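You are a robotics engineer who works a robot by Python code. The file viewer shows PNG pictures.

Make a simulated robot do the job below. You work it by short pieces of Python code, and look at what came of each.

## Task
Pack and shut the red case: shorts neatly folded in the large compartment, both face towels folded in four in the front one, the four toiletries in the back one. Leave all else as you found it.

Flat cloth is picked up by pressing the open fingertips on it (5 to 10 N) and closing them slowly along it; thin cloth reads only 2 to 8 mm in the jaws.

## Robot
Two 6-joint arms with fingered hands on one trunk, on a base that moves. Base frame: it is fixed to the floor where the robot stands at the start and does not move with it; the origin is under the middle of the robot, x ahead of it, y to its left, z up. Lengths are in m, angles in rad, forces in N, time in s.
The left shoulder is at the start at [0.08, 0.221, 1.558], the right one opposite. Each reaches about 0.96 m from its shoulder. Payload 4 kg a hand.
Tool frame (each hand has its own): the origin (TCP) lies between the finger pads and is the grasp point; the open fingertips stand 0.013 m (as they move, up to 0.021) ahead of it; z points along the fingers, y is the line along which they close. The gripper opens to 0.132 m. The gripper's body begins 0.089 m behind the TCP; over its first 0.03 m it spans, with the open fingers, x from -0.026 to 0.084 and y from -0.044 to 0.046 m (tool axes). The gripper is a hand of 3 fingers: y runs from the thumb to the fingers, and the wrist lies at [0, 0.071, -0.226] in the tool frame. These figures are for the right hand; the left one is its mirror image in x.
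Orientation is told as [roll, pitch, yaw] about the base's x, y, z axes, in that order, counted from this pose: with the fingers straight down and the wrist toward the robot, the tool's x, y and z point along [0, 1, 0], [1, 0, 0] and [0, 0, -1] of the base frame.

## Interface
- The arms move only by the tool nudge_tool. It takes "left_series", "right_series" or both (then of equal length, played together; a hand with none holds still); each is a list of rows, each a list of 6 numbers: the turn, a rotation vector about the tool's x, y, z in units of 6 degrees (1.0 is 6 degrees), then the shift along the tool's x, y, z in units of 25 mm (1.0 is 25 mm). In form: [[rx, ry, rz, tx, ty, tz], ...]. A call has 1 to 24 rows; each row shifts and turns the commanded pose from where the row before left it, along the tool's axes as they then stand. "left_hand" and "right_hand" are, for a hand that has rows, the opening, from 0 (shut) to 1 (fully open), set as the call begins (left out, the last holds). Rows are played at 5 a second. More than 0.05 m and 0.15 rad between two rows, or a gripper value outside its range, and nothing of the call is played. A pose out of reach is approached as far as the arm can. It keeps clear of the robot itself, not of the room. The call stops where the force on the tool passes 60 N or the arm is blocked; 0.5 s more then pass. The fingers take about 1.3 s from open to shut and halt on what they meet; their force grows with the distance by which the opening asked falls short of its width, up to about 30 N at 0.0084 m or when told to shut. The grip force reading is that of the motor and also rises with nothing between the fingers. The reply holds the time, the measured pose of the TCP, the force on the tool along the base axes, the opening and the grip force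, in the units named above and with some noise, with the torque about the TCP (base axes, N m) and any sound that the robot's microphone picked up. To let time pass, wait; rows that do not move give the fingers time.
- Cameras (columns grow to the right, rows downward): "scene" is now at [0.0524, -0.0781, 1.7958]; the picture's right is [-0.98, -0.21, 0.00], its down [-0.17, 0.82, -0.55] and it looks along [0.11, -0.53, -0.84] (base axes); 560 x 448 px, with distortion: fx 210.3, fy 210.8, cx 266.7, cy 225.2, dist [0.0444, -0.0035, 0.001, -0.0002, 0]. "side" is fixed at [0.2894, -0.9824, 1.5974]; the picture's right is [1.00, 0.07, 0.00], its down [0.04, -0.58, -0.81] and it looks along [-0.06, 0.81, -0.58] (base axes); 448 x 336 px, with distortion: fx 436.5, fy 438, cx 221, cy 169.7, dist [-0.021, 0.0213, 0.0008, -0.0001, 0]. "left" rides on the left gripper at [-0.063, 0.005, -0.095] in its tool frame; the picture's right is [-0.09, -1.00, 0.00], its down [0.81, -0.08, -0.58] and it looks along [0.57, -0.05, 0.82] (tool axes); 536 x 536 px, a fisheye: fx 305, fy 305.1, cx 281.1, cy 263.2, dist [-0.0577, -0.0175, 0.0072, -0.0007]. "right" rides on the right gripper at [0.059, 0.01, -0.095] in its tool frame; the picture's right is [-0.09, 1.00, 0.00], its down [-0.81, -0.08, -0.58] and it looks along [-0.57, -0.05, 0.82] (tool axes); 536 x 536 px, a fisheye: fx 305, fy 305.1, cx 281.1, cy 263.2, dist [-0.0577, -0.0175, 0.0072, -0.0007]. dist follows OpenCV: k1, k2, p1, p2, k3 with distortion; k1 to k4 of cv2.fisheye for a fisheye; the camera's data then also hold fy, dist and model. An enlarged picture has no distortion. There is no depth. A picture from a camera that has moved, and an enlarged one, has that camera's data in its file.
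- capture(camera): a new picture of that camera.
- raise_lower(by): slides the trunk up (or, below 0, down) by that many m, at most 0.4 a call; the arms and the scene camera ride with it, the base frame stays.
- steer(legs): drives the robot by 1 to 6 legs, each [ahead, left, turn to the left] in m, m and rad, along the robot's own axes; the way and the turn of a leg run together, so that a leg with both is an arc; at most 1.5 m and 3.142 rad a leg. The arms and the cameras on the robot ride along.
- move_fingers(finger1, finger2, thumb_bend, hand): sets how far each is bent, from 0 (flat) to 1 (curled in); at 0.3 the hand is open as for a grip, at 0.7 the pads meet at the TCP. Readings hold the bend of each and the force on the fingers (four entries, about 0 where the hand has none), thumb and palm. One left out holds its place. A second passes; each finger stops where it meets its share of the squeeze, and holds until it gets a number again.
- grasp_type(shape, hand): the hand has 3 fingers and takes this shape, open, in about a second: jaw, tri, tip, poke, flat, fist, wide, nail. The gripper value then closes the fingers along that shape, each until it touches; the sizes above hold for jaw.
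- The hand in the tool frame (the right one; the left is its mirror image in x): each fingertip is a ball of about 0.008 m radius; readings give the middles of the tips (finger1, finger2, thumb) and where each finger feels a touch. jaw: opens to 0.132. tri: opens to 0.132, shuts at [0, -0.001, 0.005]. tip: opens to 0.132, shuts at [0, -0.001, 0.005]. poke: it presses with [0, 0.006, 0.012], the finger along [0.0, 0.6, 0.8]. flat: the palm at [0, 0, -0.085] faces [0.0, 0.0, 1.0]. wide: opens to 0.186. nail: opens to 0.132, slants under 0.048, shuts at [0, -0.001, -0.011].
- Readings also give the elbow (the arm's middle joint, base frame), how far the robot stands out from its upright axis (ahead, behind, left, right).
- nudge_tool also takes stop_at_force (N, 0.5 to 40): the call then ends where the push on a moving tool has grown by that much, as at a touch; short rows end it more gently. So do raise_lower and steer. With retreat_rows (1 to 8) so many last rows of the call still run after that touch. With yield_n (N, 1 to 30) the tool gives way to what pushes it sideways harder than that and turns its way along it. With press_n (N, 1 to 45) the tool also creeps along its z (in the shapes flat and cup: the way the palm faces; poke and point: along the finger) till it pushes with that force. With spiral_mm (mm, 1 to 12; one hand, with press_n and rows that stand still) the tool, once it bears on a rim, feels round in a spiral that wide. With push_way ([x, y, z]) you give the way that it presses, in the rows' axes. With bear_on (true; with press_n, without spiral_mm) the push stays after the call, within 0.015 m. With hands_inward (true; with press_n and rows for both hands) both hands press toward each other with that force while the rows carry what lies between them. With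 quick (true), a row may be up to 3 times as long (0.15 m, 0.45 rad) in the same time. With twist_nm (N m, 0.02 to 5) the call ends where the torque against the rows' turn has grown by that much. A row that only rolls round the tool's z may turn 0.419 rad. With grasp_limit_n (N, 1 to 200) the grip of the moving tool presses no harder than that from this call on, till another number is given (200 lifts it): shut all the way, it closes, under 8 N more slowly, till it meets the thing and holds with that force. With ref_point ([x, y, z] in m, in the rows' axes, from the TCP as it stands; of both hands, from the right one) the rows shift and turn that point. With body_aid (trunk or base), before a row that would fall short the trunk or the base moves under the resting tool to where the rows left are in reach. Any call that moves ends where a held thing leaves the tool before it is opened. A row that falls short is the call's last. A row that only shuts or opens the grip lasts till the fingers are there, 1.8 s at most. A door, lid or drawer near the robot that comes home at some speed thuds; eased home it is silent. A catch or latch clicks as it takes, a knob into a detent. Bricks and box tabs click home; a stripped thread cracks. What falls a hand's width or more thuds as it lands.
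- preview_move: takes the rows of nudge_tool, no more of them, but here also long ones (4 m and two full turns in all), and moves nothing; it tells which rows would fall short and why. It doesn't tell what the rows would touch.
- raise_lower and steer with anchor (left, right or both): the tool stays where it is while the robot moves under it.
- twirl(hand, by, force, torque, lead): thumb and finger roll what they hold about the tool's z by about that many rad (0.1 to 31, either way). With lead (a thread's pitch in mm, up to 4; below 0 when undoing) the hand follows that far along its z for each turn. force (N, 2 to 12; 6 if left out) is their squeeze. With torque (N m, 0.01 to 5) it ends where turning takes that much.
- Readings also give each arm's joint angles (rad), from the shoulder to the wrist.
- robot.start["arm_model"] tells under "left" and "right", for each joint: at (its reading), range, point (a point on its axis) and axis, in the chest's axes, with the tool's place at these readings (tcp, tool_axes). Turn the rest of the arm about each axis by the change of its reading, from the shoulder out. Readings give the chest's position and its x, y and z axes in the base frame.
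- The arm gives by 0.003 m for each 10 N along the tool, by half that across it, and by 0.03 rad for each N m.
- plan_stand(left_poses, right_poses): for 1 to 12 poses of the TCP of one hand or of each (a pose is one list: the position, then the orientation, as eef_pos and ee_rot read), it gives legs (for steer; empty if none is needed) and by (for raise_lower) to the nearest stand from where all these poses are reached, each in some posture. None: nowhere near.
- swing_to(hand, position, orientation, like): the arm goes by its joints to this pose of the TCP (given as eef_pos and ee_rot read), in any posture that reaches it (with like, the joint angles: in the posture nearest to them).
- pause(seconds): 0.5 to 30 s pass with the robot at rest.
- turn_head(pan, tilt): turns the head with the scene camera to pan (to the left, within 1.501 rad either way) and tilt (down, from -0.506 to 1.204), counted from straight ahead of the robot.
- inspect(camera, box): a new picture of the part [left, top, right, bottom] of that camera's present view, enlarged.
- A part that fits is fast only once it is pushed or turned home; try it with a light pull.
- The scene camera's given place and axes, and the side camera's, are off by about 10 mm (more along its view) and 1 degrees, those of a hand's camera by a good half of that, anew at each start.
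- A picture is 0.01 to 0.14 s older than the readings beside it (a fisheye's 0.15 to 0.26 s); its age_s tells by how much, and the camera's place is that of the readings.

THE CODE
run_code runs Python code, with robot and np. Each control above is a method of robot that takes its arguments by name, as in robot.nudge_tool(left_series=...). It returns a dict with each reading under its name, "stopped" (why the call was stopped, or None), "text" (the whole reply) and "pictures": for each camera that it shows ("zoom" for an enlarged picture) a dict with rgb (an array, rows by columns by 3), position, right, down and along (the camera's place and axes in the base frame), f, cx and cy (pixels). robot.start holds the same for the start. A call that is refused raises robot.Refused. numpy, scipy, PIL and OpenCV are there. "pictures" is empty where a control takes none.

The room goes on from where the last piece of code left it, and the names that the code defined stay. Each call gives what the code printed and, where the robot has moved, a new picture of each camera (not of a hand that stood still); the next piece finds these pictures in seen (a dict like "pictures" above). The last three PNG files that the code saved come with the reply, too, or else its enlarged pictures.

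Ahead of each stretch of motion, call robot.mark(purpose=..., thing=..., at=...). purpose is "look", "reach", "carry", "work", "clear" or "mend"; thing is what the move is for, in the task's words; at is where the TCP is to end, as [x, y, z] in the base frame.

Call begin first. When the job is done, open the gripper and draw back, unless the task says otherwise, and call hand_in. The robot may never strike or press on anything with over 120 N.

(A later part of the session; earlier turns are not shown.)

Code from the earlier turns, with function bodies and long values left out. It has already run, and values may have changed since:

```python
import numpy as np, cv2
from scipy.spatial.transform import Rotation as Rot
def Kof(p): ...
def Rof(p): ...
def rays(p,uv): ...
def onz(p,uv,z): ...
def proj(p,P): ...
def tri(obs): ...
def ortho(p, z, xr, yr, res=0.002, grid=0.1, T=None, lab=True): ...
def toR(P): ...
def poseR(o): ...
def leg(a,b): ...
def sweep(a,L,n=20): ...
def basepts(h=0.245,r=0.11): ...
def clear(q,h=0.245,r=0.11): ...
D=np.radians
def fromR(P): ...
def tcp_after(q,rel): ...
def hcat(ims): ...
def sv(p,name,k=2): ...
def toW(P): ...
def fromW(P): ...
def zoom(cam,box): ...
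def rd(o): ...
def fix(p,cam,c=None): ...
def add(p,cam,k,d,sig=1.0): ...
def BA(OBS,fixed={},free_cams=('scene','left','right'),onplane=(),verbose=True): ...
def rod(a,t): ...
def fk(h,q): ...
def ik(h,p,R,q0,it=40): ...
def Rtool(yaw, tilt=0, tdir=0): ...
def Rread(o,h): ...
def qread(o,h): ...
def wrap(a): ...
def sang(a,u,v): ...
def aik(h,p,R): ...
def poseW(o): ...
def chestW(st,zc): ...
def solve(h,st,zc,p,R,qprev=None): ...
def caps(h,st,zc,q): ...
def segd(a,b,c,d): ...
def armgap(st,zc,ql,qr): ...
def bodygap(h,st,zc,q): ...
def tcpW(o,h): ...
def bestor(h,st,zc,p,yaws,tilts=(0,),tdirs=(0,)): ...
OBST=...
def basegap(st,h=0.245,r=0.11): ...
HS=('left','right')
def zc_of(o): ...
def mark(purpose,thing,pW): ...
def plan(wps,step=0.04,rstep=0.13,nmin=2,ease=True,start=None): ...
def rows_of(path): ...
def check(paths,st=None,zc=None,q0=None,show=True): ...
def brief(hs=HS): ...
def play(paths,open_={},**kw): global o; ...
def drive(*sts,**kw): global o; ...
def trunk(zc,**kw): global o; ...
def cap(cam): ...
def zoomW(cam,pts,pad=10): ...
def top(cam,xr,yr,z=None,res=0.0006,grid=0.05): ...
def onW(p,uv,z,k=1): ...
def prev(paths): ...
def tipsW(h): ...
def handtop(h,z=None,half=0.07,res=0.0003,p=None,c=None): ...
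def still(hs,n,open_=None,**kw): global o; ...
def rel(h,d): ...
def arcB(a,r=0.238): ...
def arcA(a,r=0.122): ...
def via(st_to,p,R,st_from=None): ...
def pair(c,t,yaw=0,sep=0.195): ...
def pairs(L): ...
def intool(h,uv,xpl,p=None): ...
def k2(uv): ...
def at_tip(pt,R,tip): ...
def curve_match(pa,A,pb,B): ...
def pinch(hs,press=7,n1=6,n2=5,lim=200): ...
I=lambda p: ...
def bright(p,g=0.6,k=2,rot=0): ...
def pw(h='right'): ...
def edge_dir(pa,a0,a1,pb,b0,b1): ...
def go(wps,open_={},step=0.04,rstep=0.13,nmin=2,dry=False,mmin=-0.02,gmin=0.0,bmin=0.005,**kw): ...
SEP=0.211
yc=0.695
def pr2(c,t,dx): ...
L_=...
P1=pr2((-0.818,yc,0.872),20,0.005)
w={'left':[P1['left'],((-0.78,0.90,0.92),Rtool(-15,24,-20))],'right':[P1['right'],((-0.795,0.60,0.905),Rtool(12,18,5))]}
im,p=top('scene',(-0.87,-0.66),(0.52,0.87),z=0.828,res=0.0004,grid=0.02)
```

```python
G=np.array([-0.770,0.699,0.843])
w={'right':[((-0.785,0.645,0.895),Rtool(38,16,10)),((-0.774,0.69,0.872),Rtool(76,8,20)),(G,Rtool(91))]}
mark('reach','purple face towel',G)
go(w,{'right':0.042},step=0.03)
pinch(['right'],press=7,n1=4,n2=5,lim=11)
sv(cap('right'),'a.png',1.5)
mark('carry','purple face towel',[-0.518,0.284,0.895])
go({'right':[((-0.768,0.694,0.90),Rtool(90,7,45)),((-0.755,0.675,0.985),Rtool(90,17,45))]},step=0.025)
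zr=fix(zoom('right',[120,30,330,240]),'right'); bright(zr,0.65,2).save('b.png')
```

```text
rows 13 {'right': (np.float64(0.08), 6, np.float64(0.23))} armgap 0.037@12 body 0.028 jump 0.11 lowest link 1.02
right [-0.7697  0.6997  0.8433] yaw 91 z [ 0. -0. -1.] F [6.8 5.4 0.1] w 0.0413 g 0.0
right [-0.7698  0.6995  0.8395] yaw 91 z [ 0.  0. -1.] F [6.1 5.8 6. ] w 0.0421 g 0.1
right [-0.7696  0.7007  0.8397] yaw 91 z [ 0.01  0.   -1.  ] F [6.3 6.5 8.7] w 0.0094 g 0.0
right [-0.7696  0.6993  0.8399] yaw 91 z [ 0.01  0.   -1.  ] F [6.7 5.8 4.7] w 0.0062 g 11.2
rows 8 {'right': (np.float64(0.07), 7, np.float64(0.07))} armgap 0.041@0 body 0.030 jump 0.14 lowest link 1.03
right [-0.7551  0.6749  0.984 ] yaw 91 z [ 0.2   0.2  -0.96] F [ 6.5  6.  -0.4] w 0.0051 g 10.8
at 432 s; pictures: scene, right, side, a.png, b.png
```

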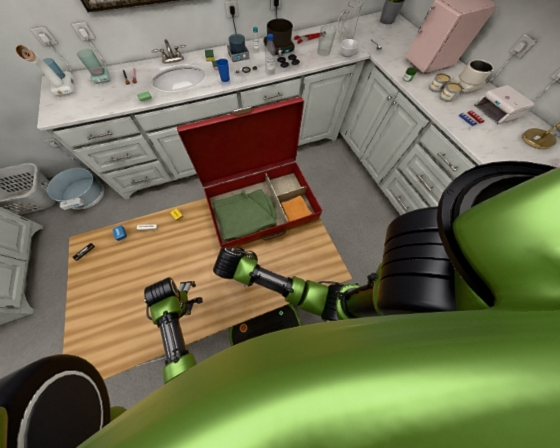

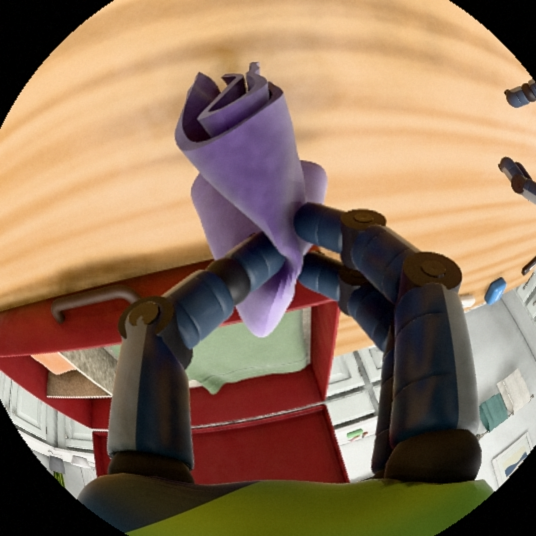

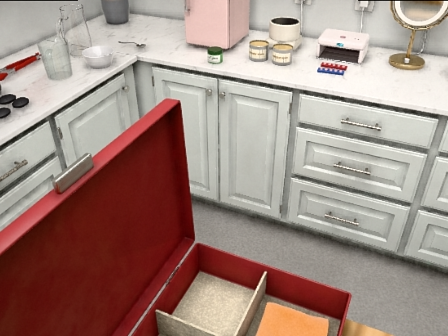

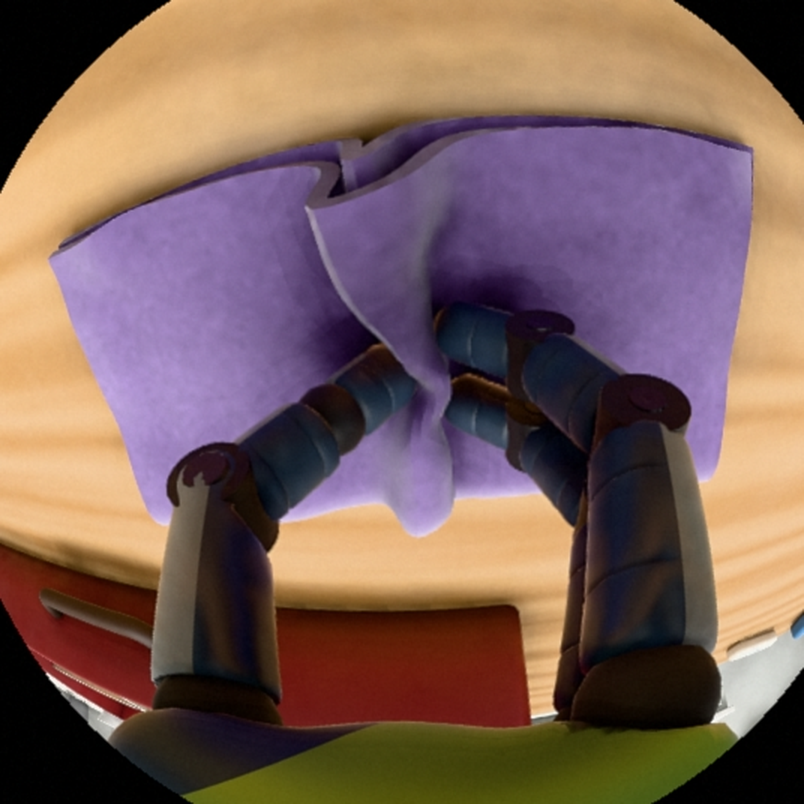

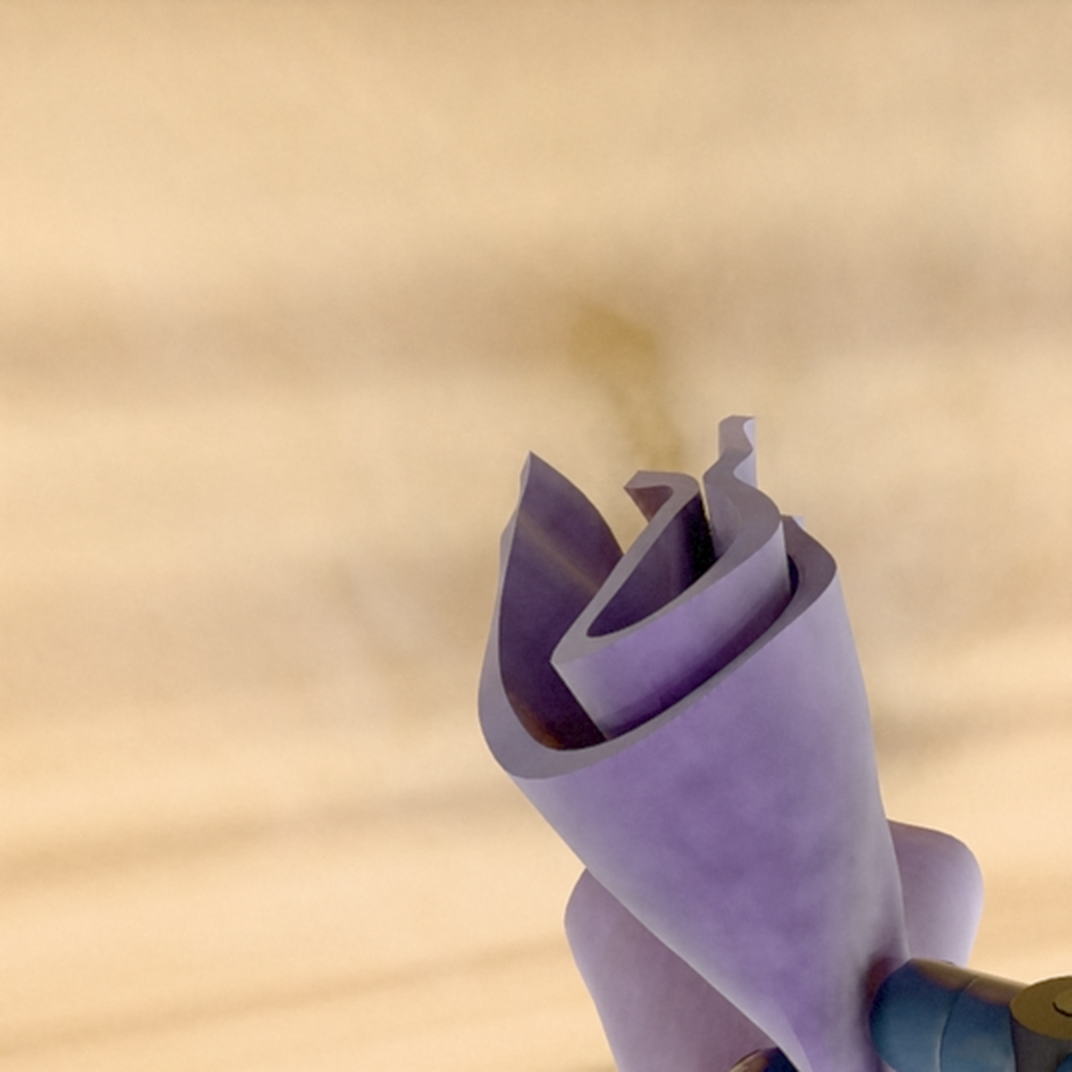

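```python
XC=-0.519
w={'right':[((-0.70,0.62,1.04),Rtool(88,19,25)),((-0.57,0.535,1.04),Rtool(86,10,0)),((XC,0.485,1.003),Rtool(85,5,-20)),((XC,0.44,0.975),Rtool(85,5,-30)),((XC,0.39,0.955),Rtool(85,5,-40)),((XC,0.345,0.93),Rtool(85,7,-55))]}
go(w,step=0.025)
sv(cap('right'),'a.png',2)
sv(zoomW('scene',[[-0.62,0.2,0.82],[-0.42,0.48,0.92],[-0.62,0.48,0.92],[-0.42,0.2,0.82]],4),'c.png',1.5)
im,p=top('right',(-0.62,-0.42),(0.24,0.47),z=0.90,res=0.0003,grid=0.02); im.save('b.png')
```

```text
rows 22 {'right': (np.float64(0.01), 2, np.float64(0.27))} armgap 0.127@0 body 0.042 jump 0.11 lowest link 1.10
right [-0.5203  0.3438  0.9302] yaw 85 z [ 0.07 -0.1  -0.99] F [6.9 5.4 0.3] w 0.005 g 10.8
at 440 s; pictures: scene, right, side, a.png, c.png, b.png
```

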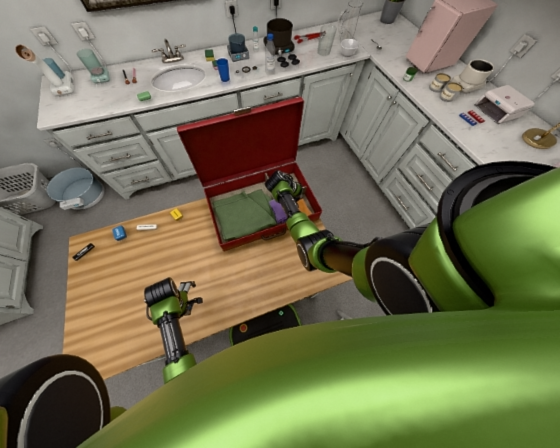

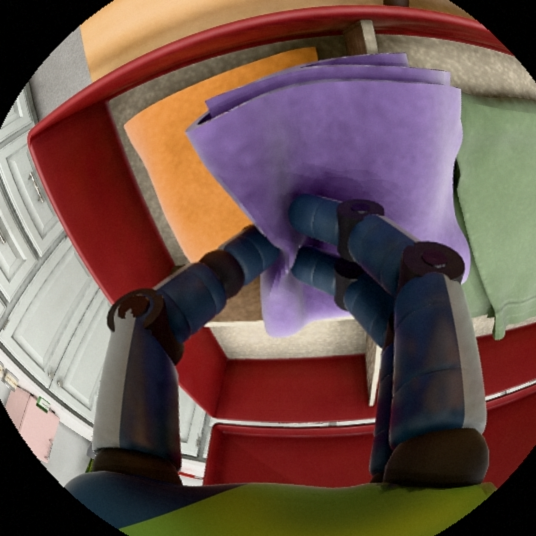

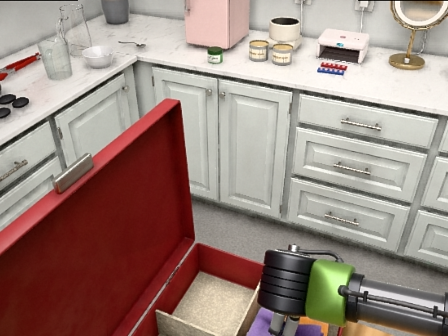

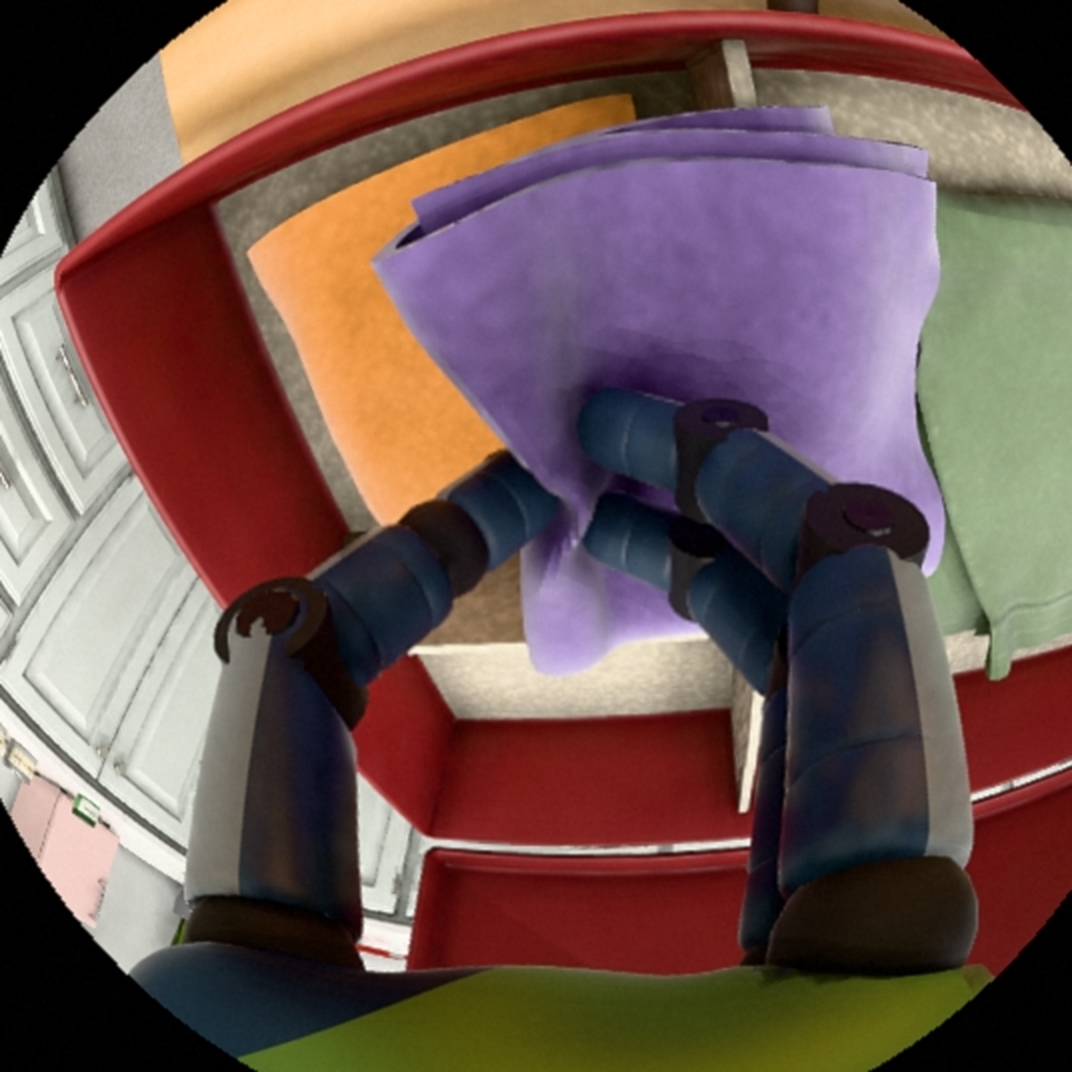

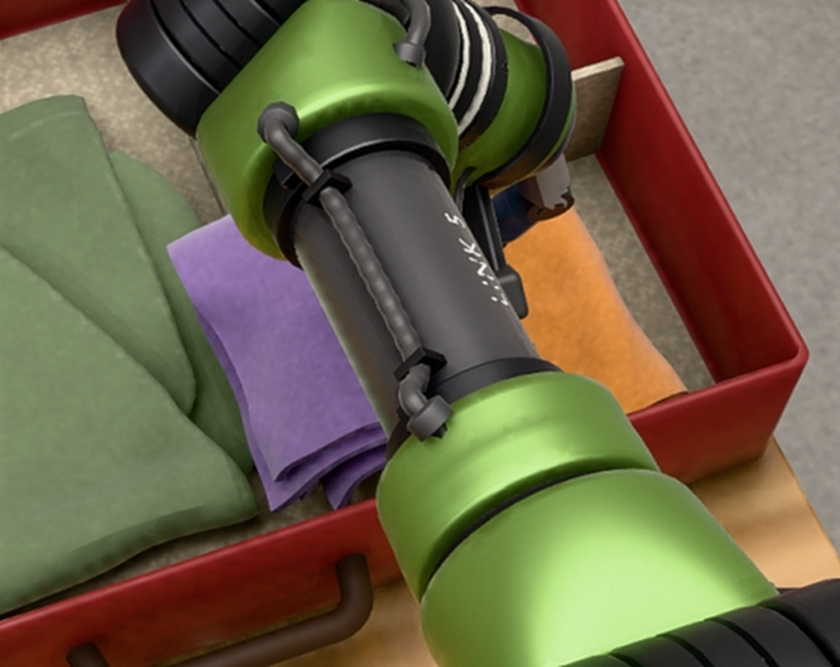

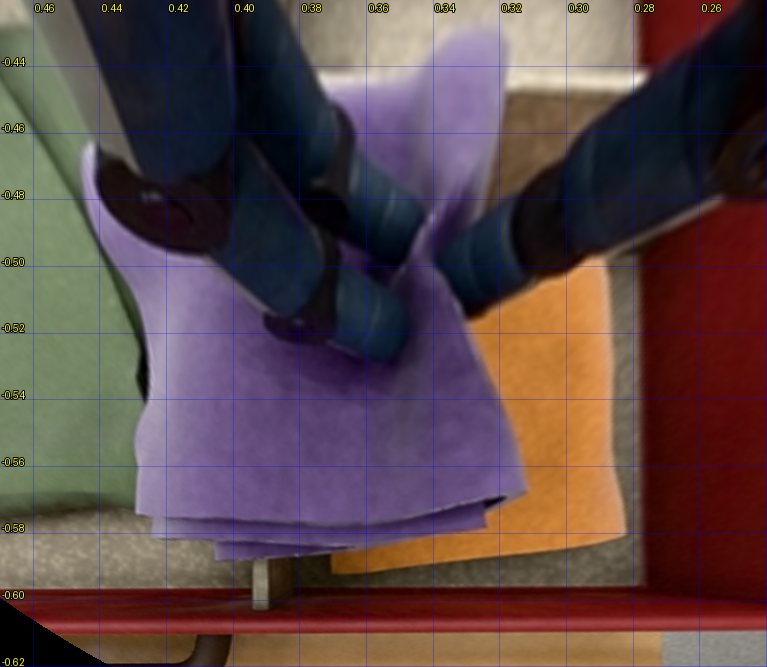

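```python
RD_=Rtool(86,10,-70)
go({'right':[((XC,0.31,0.908),Rtool(85,9,-65)),((XC,0.283,0.893),RD_)]},step=0.015)
sv(cap('right'),'a.png',2)
sv(zoomW('scene',[[-0.62,0.2,0.82],[-0.42,0.48,0.92],[-0.62,0.48,0.92],[-0.42,0.2,0.82]],4),'c.png',1.5)
```

```text
rows 7 {'right': (np.float64(0.11), 6, np.float64(0.11))} armgap 0.317@0 body 0.063 jump 0.05 lowest link 1.05
right [-0.5187  0.2835  0.8929] yaw 86 z [ 0.06 -0.16 -0.99] F [6.7 5.6 0.5] w 0.005 g 10.0
at 442 s; pictures: scene, right, side, a.png, c.png
```

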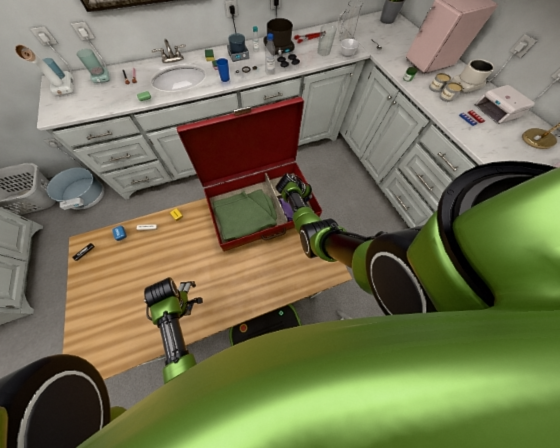

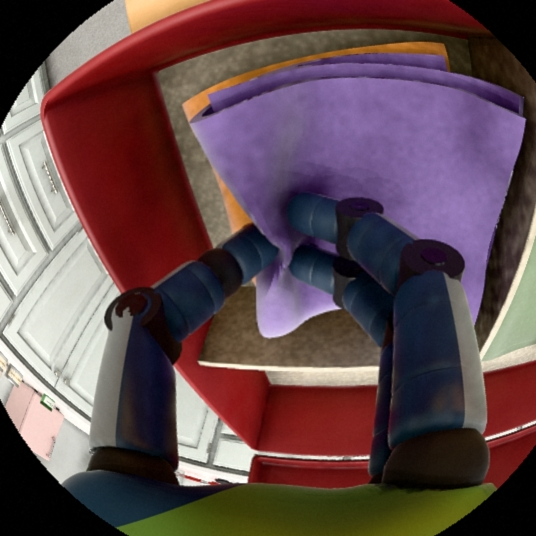

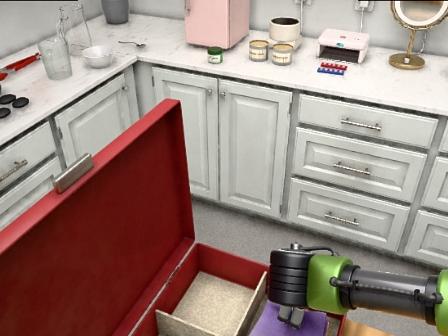

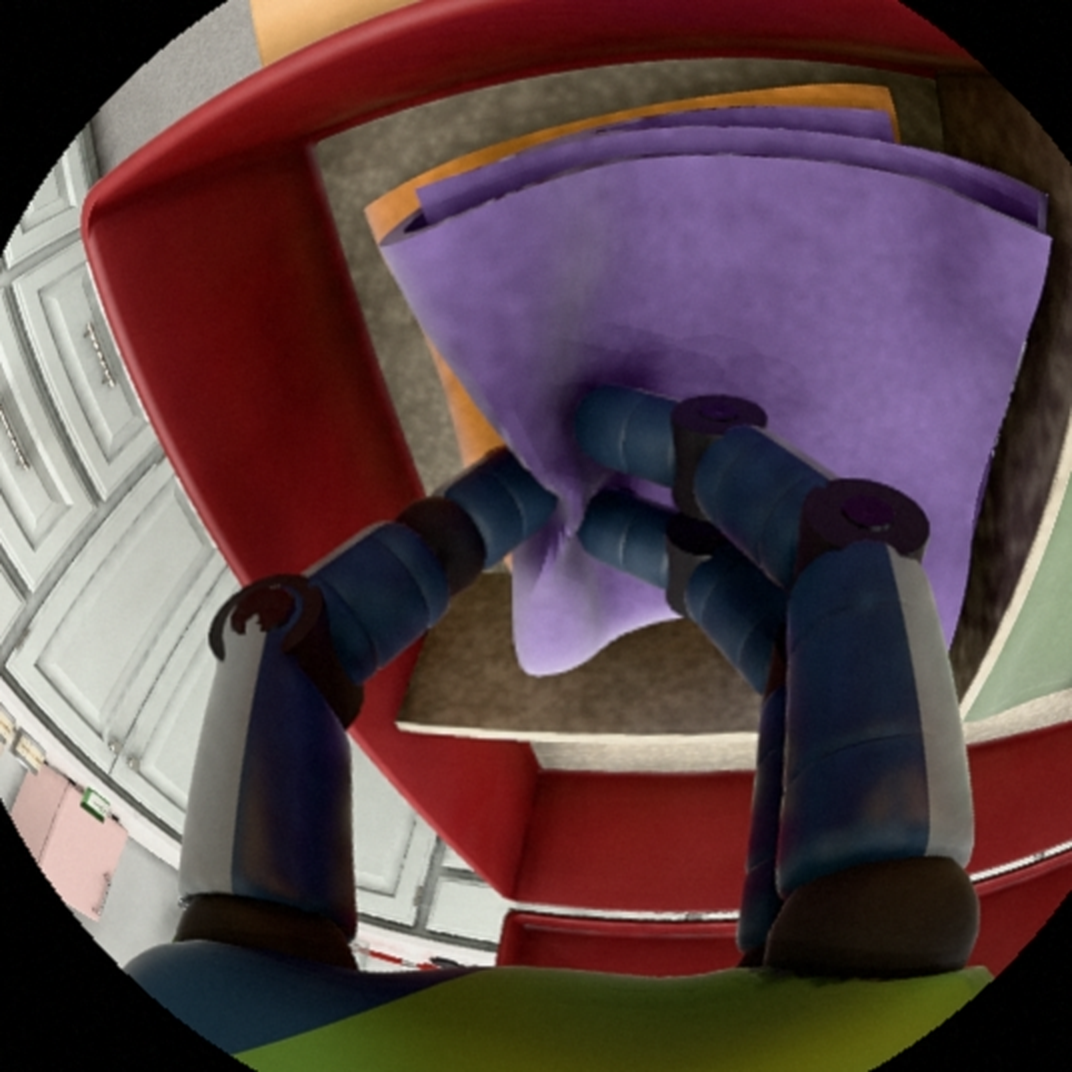

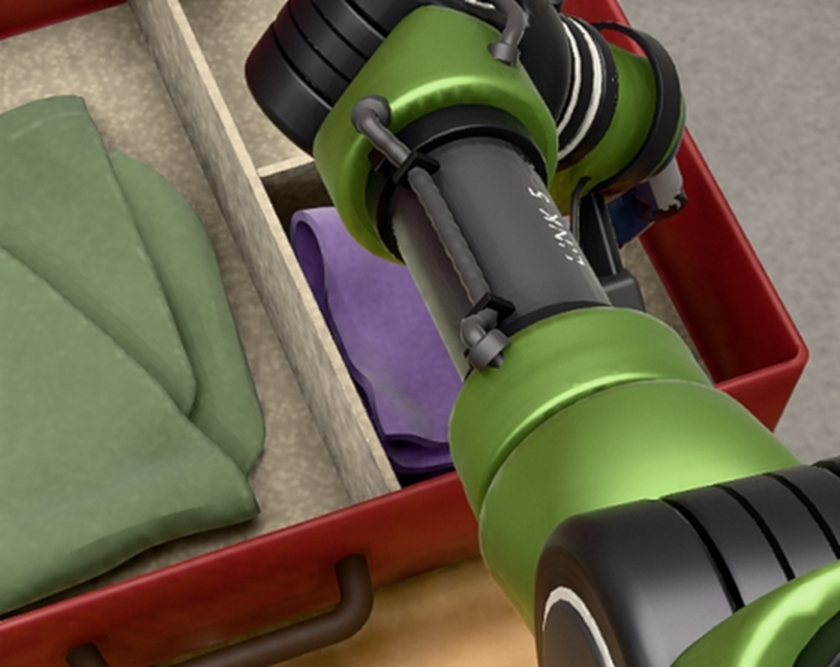

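```python
go({'right':[((XC,0.270,0.894),RD_)]},step=0.008)
sv(cap('right'),'a.png',2)
```

```text
rows 4 {'right': (np.float64(0.11), 3, np.float64(0.11))} armgap 0.318@0 body 0.074 jump 0.03 lowest link 1.05
right [-0.5188  0.2695  0.8939] yaw 86 z [ 0.06 -0.17 -0.98] F [6.8 6.1 0. ] w 0.005 g 10.9
at 443 s; pictures: scene, right, side, a.png
```

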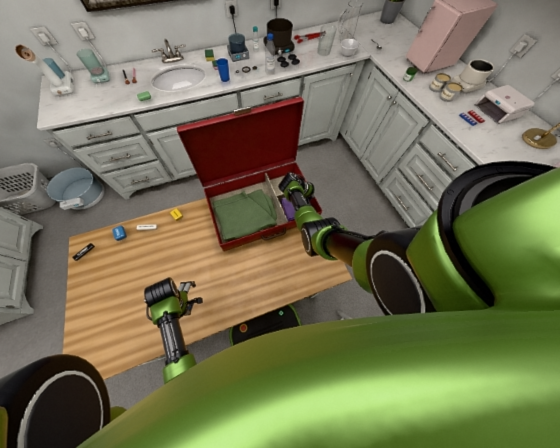

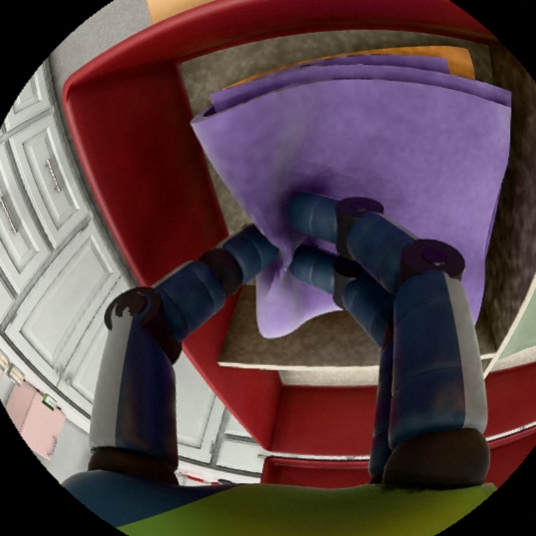

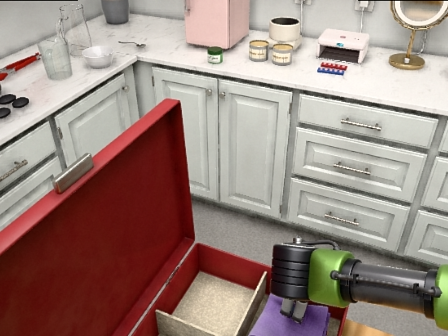

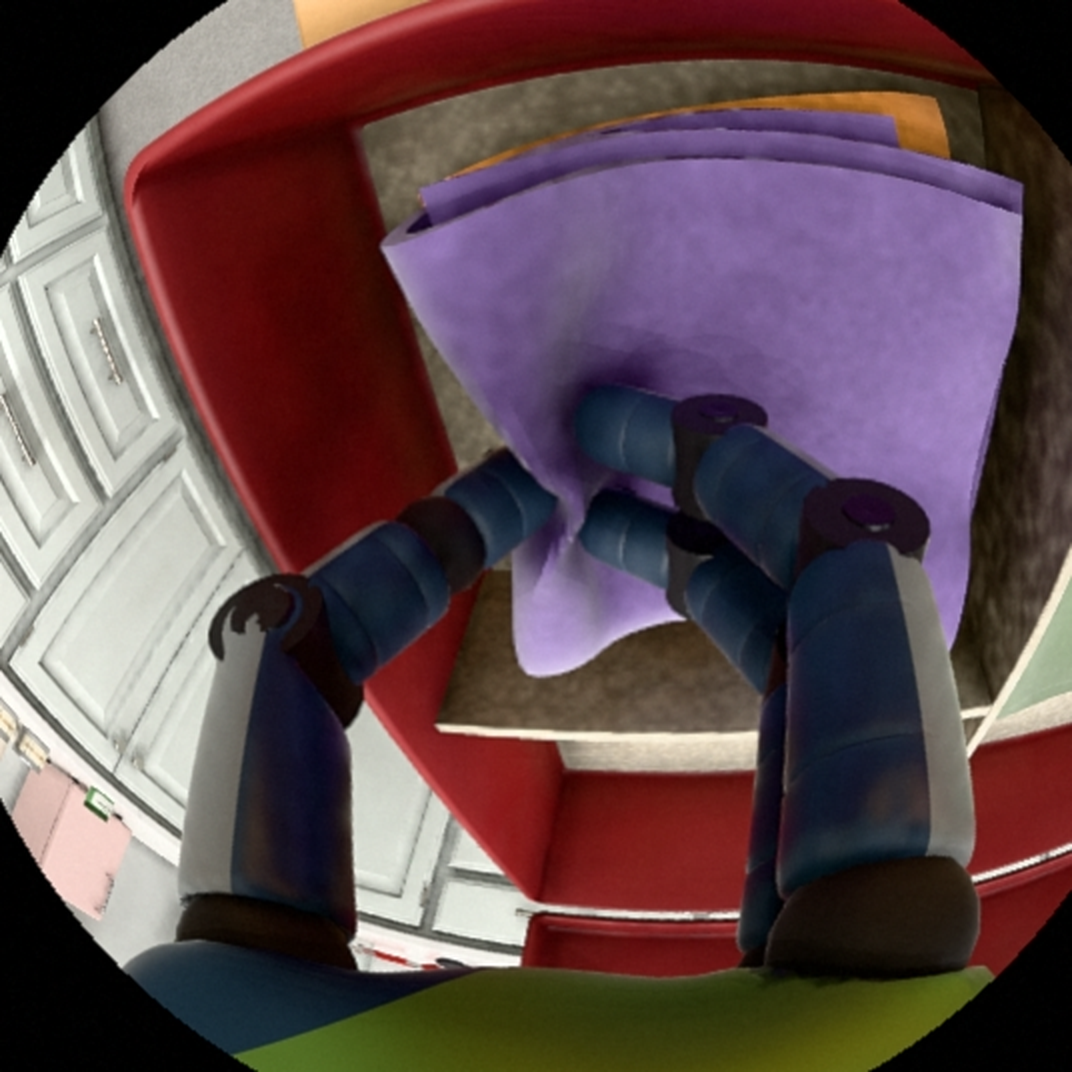

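```python
mark('clear','purple face towel',[-0.535,0.33,0.96])
still(['right'],2,0.036); brief(['right'])
go({'right':[((XC-0.002,0.272,0.92),RD_),((-0.53,0.30,0.95),Rtool(88,6,-40)),((-0.538,0.335,0.965),Rtool(90,6,0))]},step=0.025)
im,p=top('right',(-0.62,-0.42),(0.20,0.41),z=0.865,res=0.0003,grid=0.02); im.save('a.png'); print(toW(p['position']))
zr=zoomW('right',[[-0.61,0.22,0.87],[-0.53,0.22,0.87],[-0.61,0.40,0.84],[-0.53,0.40,0.84]],4); bright(zr,0.7,2).save('c.png')
sv(zoomW('scene',[[-0.62,0.2,0.82],[-0.42,0.48,0.92],[-0.62,0.48,0.92],[-0.42,0.2,0.82]],4),'b.png',1.5)
```

```text
right [-0.5187  0.2694  0.8941] yaw 86 z [ 0.06 -0.17 -0.98] F [7.  6.1 0.2] w 0.0365 g 0.0
rows 6 {'right': (np.float64(0.15), 0, np.float64(0.53))} armgap 0.317@5 body 0.060 jump 0.15 lowest link 1.07
right [-0.5389  0.3351  0.9652] yaw 90 z [ 0.11 -0.   -0.99] F [6.7 6.1 0.1] w 0.0365 g 0.0
[[-0.611   0.3438  1.0529]]
at 446 s; pictures: scene, right, side, a.png, c.png, b.png
```

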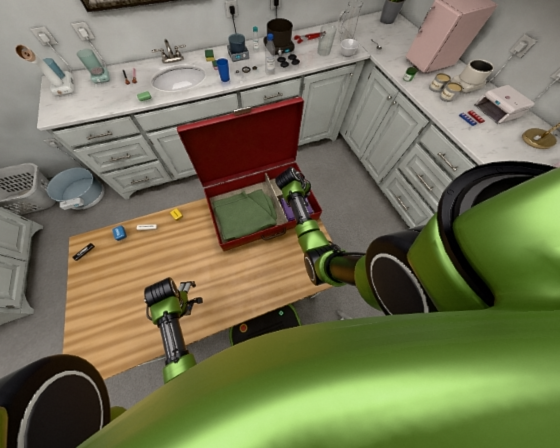

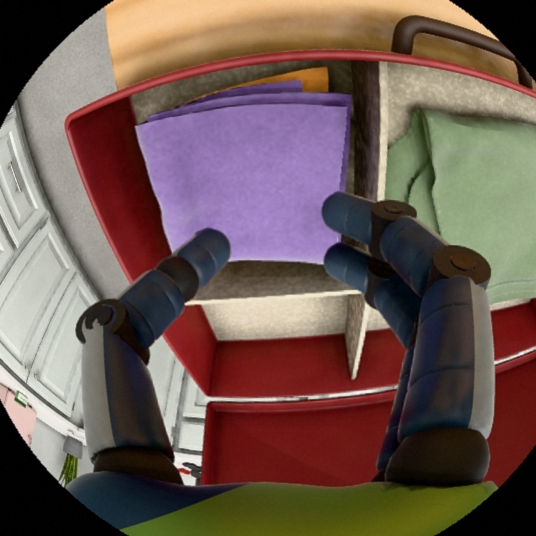

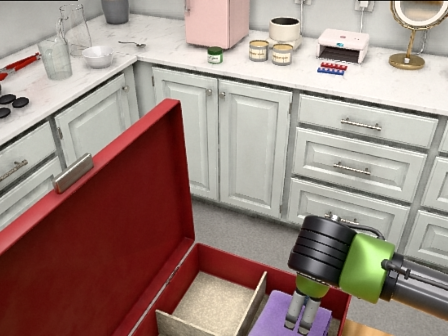

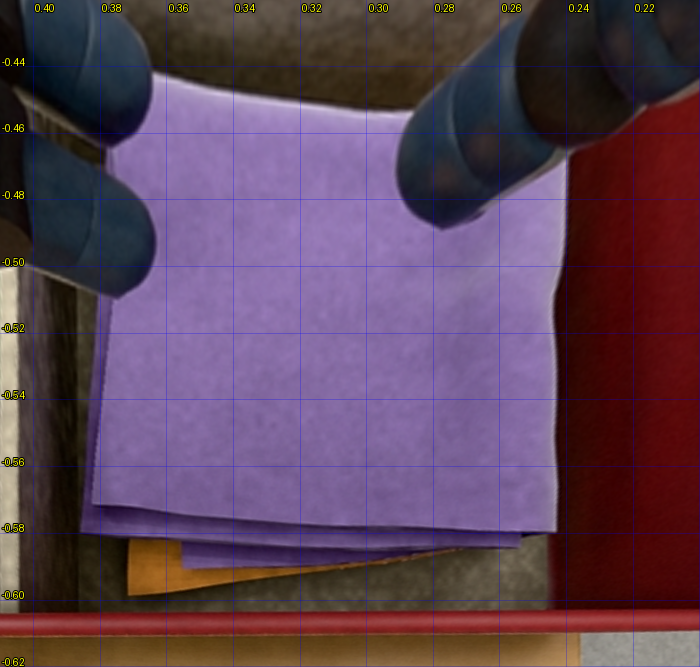

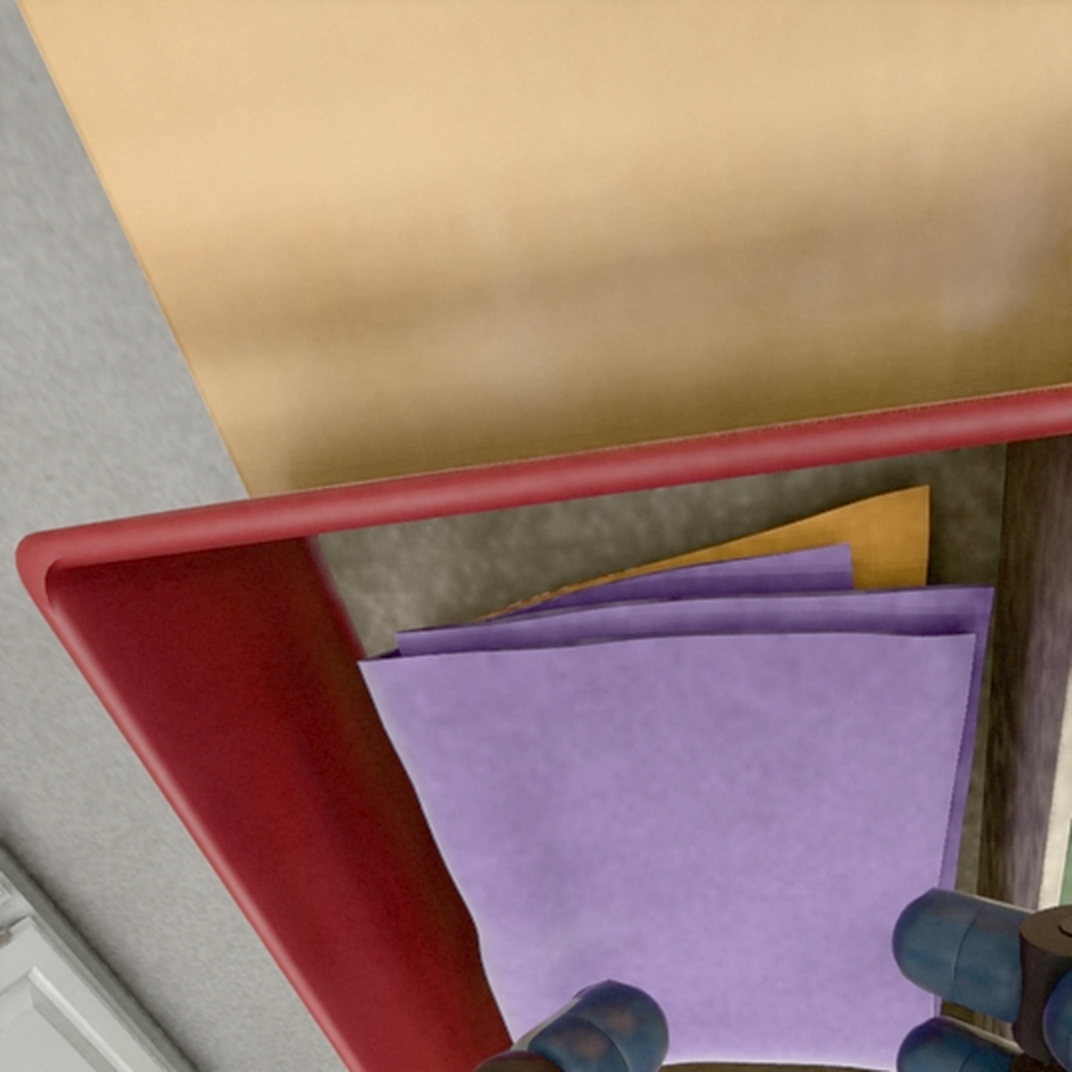

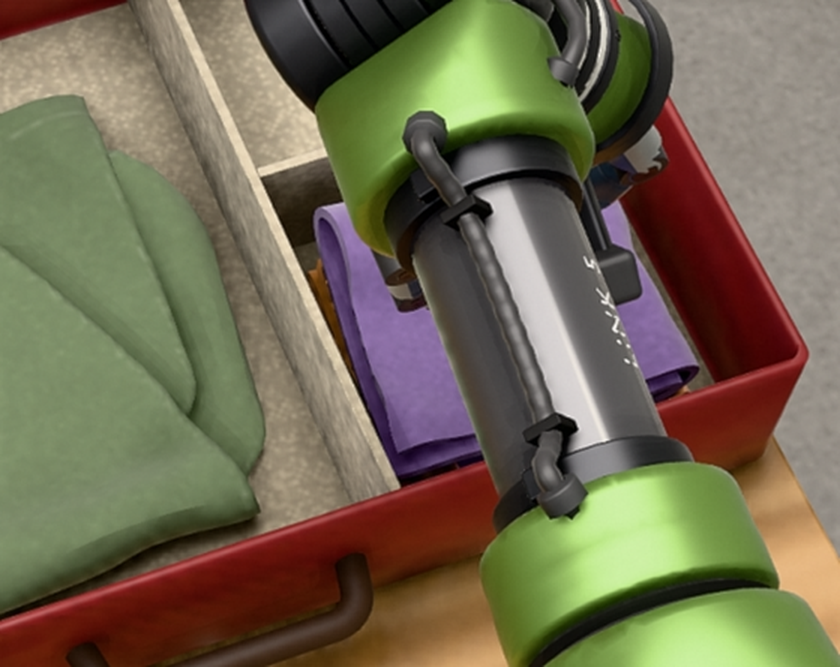

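```python
ims=[]
for c_ in ((-0.325,0.92),(-0.345,1.07),(-0.335,1.205),(-0.375,1.37)):
    im,p=top('scene',(c_[0]-0.07,c_[0]+0.07),(c_[1]-0.08,c_[1]+0.08),z=0.82,res=0.0004,grid=0.02); ims.append(im)
hcat(ims).save('a.png')
z_=[zoomW('scene',[[c_[0]+a,c_[1]+b_,0.83] for a in (-0.05,0.05) for b_ in (-0.06,0.06)],0) for c_ in ((-0.325,0.92),(-0.345,1.07),(-0.335,1.205),(-0.375,1.37))]
hcat([I(z_[0]),I(z_[1])]).save('b.png'); hcat([I(z_[2]),I(z_[3])]).save('c.png'); print(toW(p['position'])); print(OBST)
```

```text
[[-1.0039  0.6458  1.82  ]]
[[-0.905  1.405  0.028]
 [-0.905  0.237  0.028]
 [-1.197  0.369  0.02 ]
 [-1.084  0.086  0.02 ]
 [-1.477  0.267  0.02 ]
 [-1.28   0.175  0.16 ]
 [-1.67   1.49   0.03 ]]
at 446 s; pictures: a.png, b.png, c.png
```

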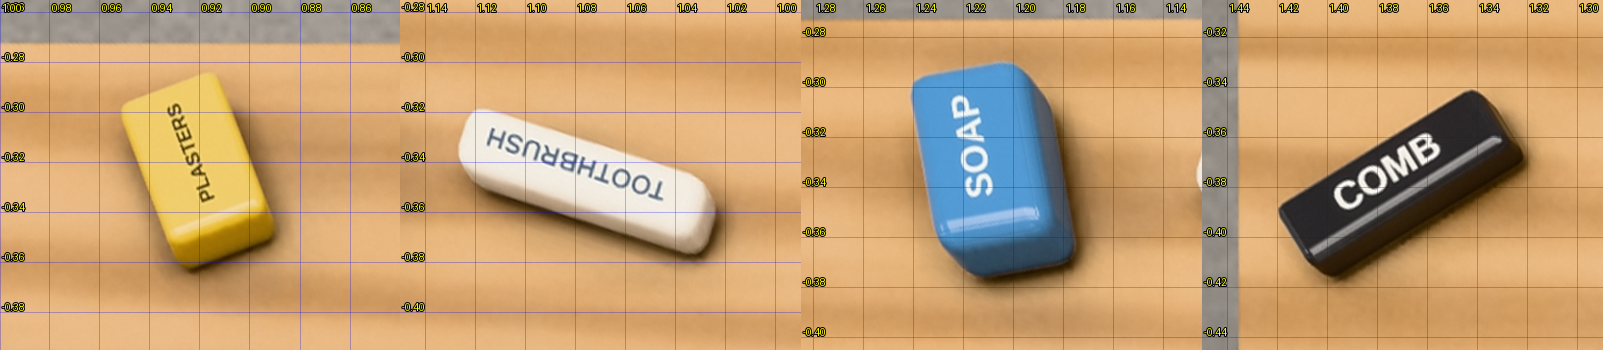

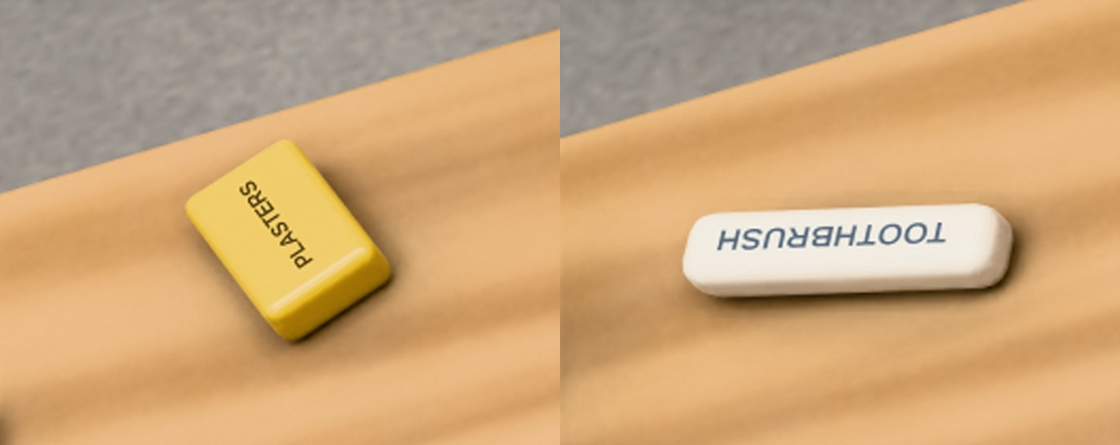

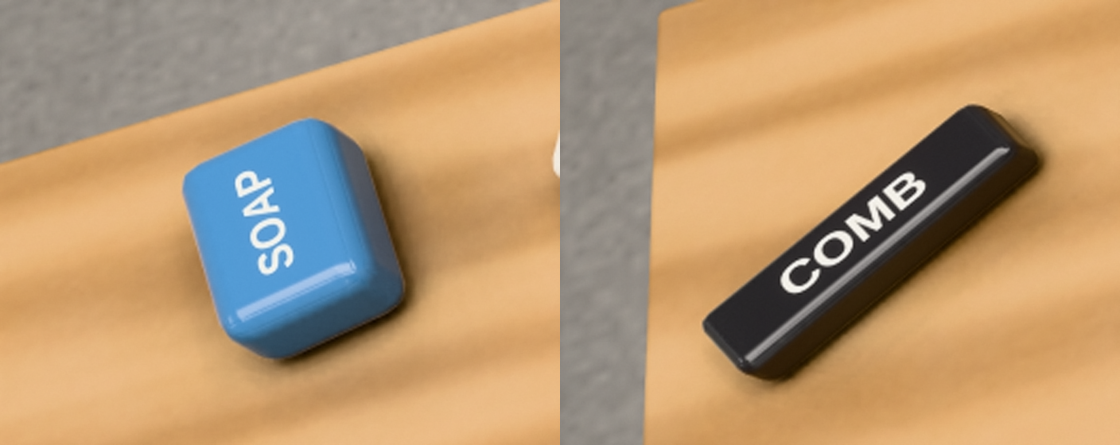

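```python
IT={'plasters':((-0.331,0.918,0.835),111),'toothbrush':((-0.355,1.071,0.835),162),'soap':((-0.342,1.20,0.84),100),'comb':((-0.383,1.366,0.834),33.5)}
PLc=[((-0.355,0.265,0.85),Rtool(90,25,-90)),((-0.355,0.348,0.85),Rtool(90,22,90)),((-0.39,0.305,0.846),Rtool(90)),((-0.32,0.305,0.842),Rtool(90)),((-0.36,0.305,0.95),Rtool(90))]
def colgap(s):
    Rz=Rot.from_euler('z',s[2]).as_matrix()[:2,:2]; P=np.array([[-0.06,0.13],[-0.06,-0.13],[-0.2,0.13],[-0.2,-0.13]])@Rz.T+s[:2]; return -0.943-P[:,0].max()
def mbest(h,s,zc,p,R): 
    qq,m=solve(h,s,zc,np.array(p),R); return m
res=[]
for x in (-1.02,-0.99,-0.96):
  for y in np.arange(0.66,1.15,0.06):
    for hd in (-10,0,10,20,30):
      s=np.array([x,y,D(hd)])
      if colgap(s)<0.05 or basegap(s)<0.03: continue
      for zc in (1.25,1.33,1.41,1.49):
        mp=[mbest('right',s,zc,*a) for a in PLc]; mi=[max(mbest('right',s,zc,v[0],Rtool(v[1]+k)) for k in (0,180)) for v in IT.values()]
        res.append((np.round(mp,2),np.round(mi,2),x,round(y,2),hd,zc))
for k in (4,3,2):
    res.sort(key=lambda r:-min(r[0].min(),r[1][:k].min())); print('first',k,'items')
    for r in res[:4]: print(r)
```

```text
first 4 items
(array([0.27, 0.06, 0.32, 0.06, 0.31]), array([0.07, 0.4 , 0.4 , 0.15]), -1.02, np.float64(0.96), 30, 1.25)
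(array([0.35, 0.16, 0.41, 0.15, 0.41]), array([0.05, 0.4 , 0.33, 0.04]), -0.99, np.float64(0.96), 20, 1.25)
(array([0.24, 0.02, 0.28, 0.02, 0.27]), array([0.08, 0.41, 0.4 , 0.17]), -0.96, np.float64(1.02), 10, 1.25)
(array([0.24, 0.05, 0.3 , 0.03, 0.29]), array([ 0.1 ,  0.45,  0.21, -0.04]), -1.02, np.float64(0.96), 20, 1.25)
first 3 items
(array([0.27, 0.13, 0.37, 0.1 , 0.43]), array([ 0.18,  0.53,  0.11, -0.21]), -1.02, np.float64(0.9), 30, 1.33)
(array([0.29, 0.11, 0.36, 0.08, 0.35]), array([ 0.09,  0.46,  0.13, -0.14]), -0.99, np.float64(0.96), 10, 1.25)
(array([0.24, 0.1 , 0.33, 0.07, 0.39]), array([ 0.19,  0.54,  0.12, -0.18]), -0.96, np.float64(0.96), 10, 1.33)
(array([0.27, 0.06, 0.32, 0.06, 0.31]), array([0.07, 0.4 , 0.4 , 0.15]), -1.02, np.float64(0.96), 30, 1.25)
first 2 items
(array([0.47, 0.39, 0.54, 0.32, 0.35]), array([ 0.27,  0.26, -0.15, -0.55]), -0.99, np.float64(0.84), 20, 1.33)
(array([0.41, 0.31, 0.53, 0.26, 0.39]), array([ 0.23,  0.35, -0.07, -0.44]), -1.02, np.float64(0.84), 30, 1.33)
(array([0.38, 0.27, 0.5 , 0.23, 0.41]), array([ 0.22,  0.37, -0.05, -0.42]), -0.96, np.float64(0.9), 10, 1.33)
(array([0.54, 0.22, 0.36, 0.37, 0.2 ]), array([ 0.19,  0.21, -0.23, -0.62]), -0.99, np.float64(0.84), 10, 1.25)
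at 446 s; pictures: none, as the robot has not moved
```

```python
AXD={'plasters':21,'toothbrush':72,'soap':10,'comb':123.5}
def Rgrip(ax,side,lean,roll=0):
    """long axis azimuth ax; closing direction ax+90*side; fingers lean toward ax; roll tilts hand and box toward ax+90"""
    u=np.array([np.cos(D(ax)),np.sin(D(ax)),0]); return Rot.from_rotvec(u*D(roll)).as_matrix()@Rtool(ax+90*side,lean,ax)
print(Rgrip(0,1,10,20)[:,2])
PLACE={'toothbrush':((-0.36,0.265,0.85),-25),'comb':((-0.36,0.348,0.85),22),'soap':((-0.39,0.305,0.846),0),'plasters':((-0.32,0.305,0.842),0)}
res=[]
for x in (-1.02,-0.99,-0.96):
  for y in np.arange(0.78,1.1,0.04):
    for hd in (0,10,20,30):
      s=np.array([x,y,D(hd)])
      if colgap(s)<0.05 or basegap(s)<0.03: continue
      for zc in (1.38,1.42):
        out={}
        for k in IT:
            best=(-9,)
            for side in (1,-1):
              for lean in (12,20):
                mp=mbest('right',s,zc,PLACE[k][0],Rgrip(0,side,lean,PLACE[k][1])); mi=mbest('right',s,zc,IT[k][0],Rgrip(AXD[k],side,lean))
                v=min(mp,mi) if k!='comb' else mp
                if v>best[0]: best=(round(float(v),2),side,lean,round(float(mp),2),round(float(mi),2))
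            out[k]=best
        res.append((min(v[0] for v in out.values()),x,round(float(y),2),hd,zc,out))
res.sort(key=lambda r:-r[0])
for r in res[:6]: print(r)
```

```text
[ 0.1736  0.3368 -0.9254]
(0.12, -1.02, 0.86, 30, 1.38, {'plasters': (0.35, 1, 20, 0.35, 0.46), 'toothbrush': (0.47, 1, 20, 0.47, 0.54), 'soap': (0.12, -1, 20, 0.12, 0.15), 'comb': (0.41, 1, 20, 0.41, -0.36)})
(0.11, -0.99, 0.9, 20, 1.38, {'plasters': (0.32, 1, 20, 0.32, 0.47), 'toothbrush': (0.45, 1, 20, 0.45, 0.58), 'soap': (0.11, -1, 20, 0.11, 0.19), 'comb': (0.38, 1, 20, 0.38, -0.32)})
(0.11, -0.96, 0.9, 10, 1.38, {'plasters': (0.37, 1, 20, 0.37, 0.46), 'toothbrush': (0.49, 1, 20, 0.49, 0.5), 'soap': (0.11, -1, 20, 0.11, 0.11), 'comb': (0.44, 1, 20, 0.44, -0.41)})
(0.08, -0.99, 0.98, 20, 1.38, {'plasters': (0.09, 1, 20, 0.09, 0.55), 'toothbrush': (0.24, 1, 20, 0.24, 0.76), 'soap': (0.08, 1, 20, 0.32, 0.08), 'comb': (0.13, 1, 20, 0.13, -0.05)})
(0.07, -0.99, 0.86, 20, 1.38, {'plasters': (0.42, 1, 20, 0.42, 0.44), 'toothbrush': (0.47, 1, 20, 0.54, 0.47), 'soap': (0.07, -1, 20, 0.09, 0.07), 'comb': (0.5, 1, 20, 0.5, -0.46)})
(0.05, -1.02, 0.86, 30, 1.42, {'plasters': (0.24, 1, 20, 0.24, 0.52), 'toothbrush': (0.35, 1, 20, 0.35, 0.43), 'soap': (0.05, -1, 20, 0.05, 0.05), 'comb': (0.31, 1, 20, 0.31, -0.45)})
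at 446 s; pictures: none, as the robot has not moved
```

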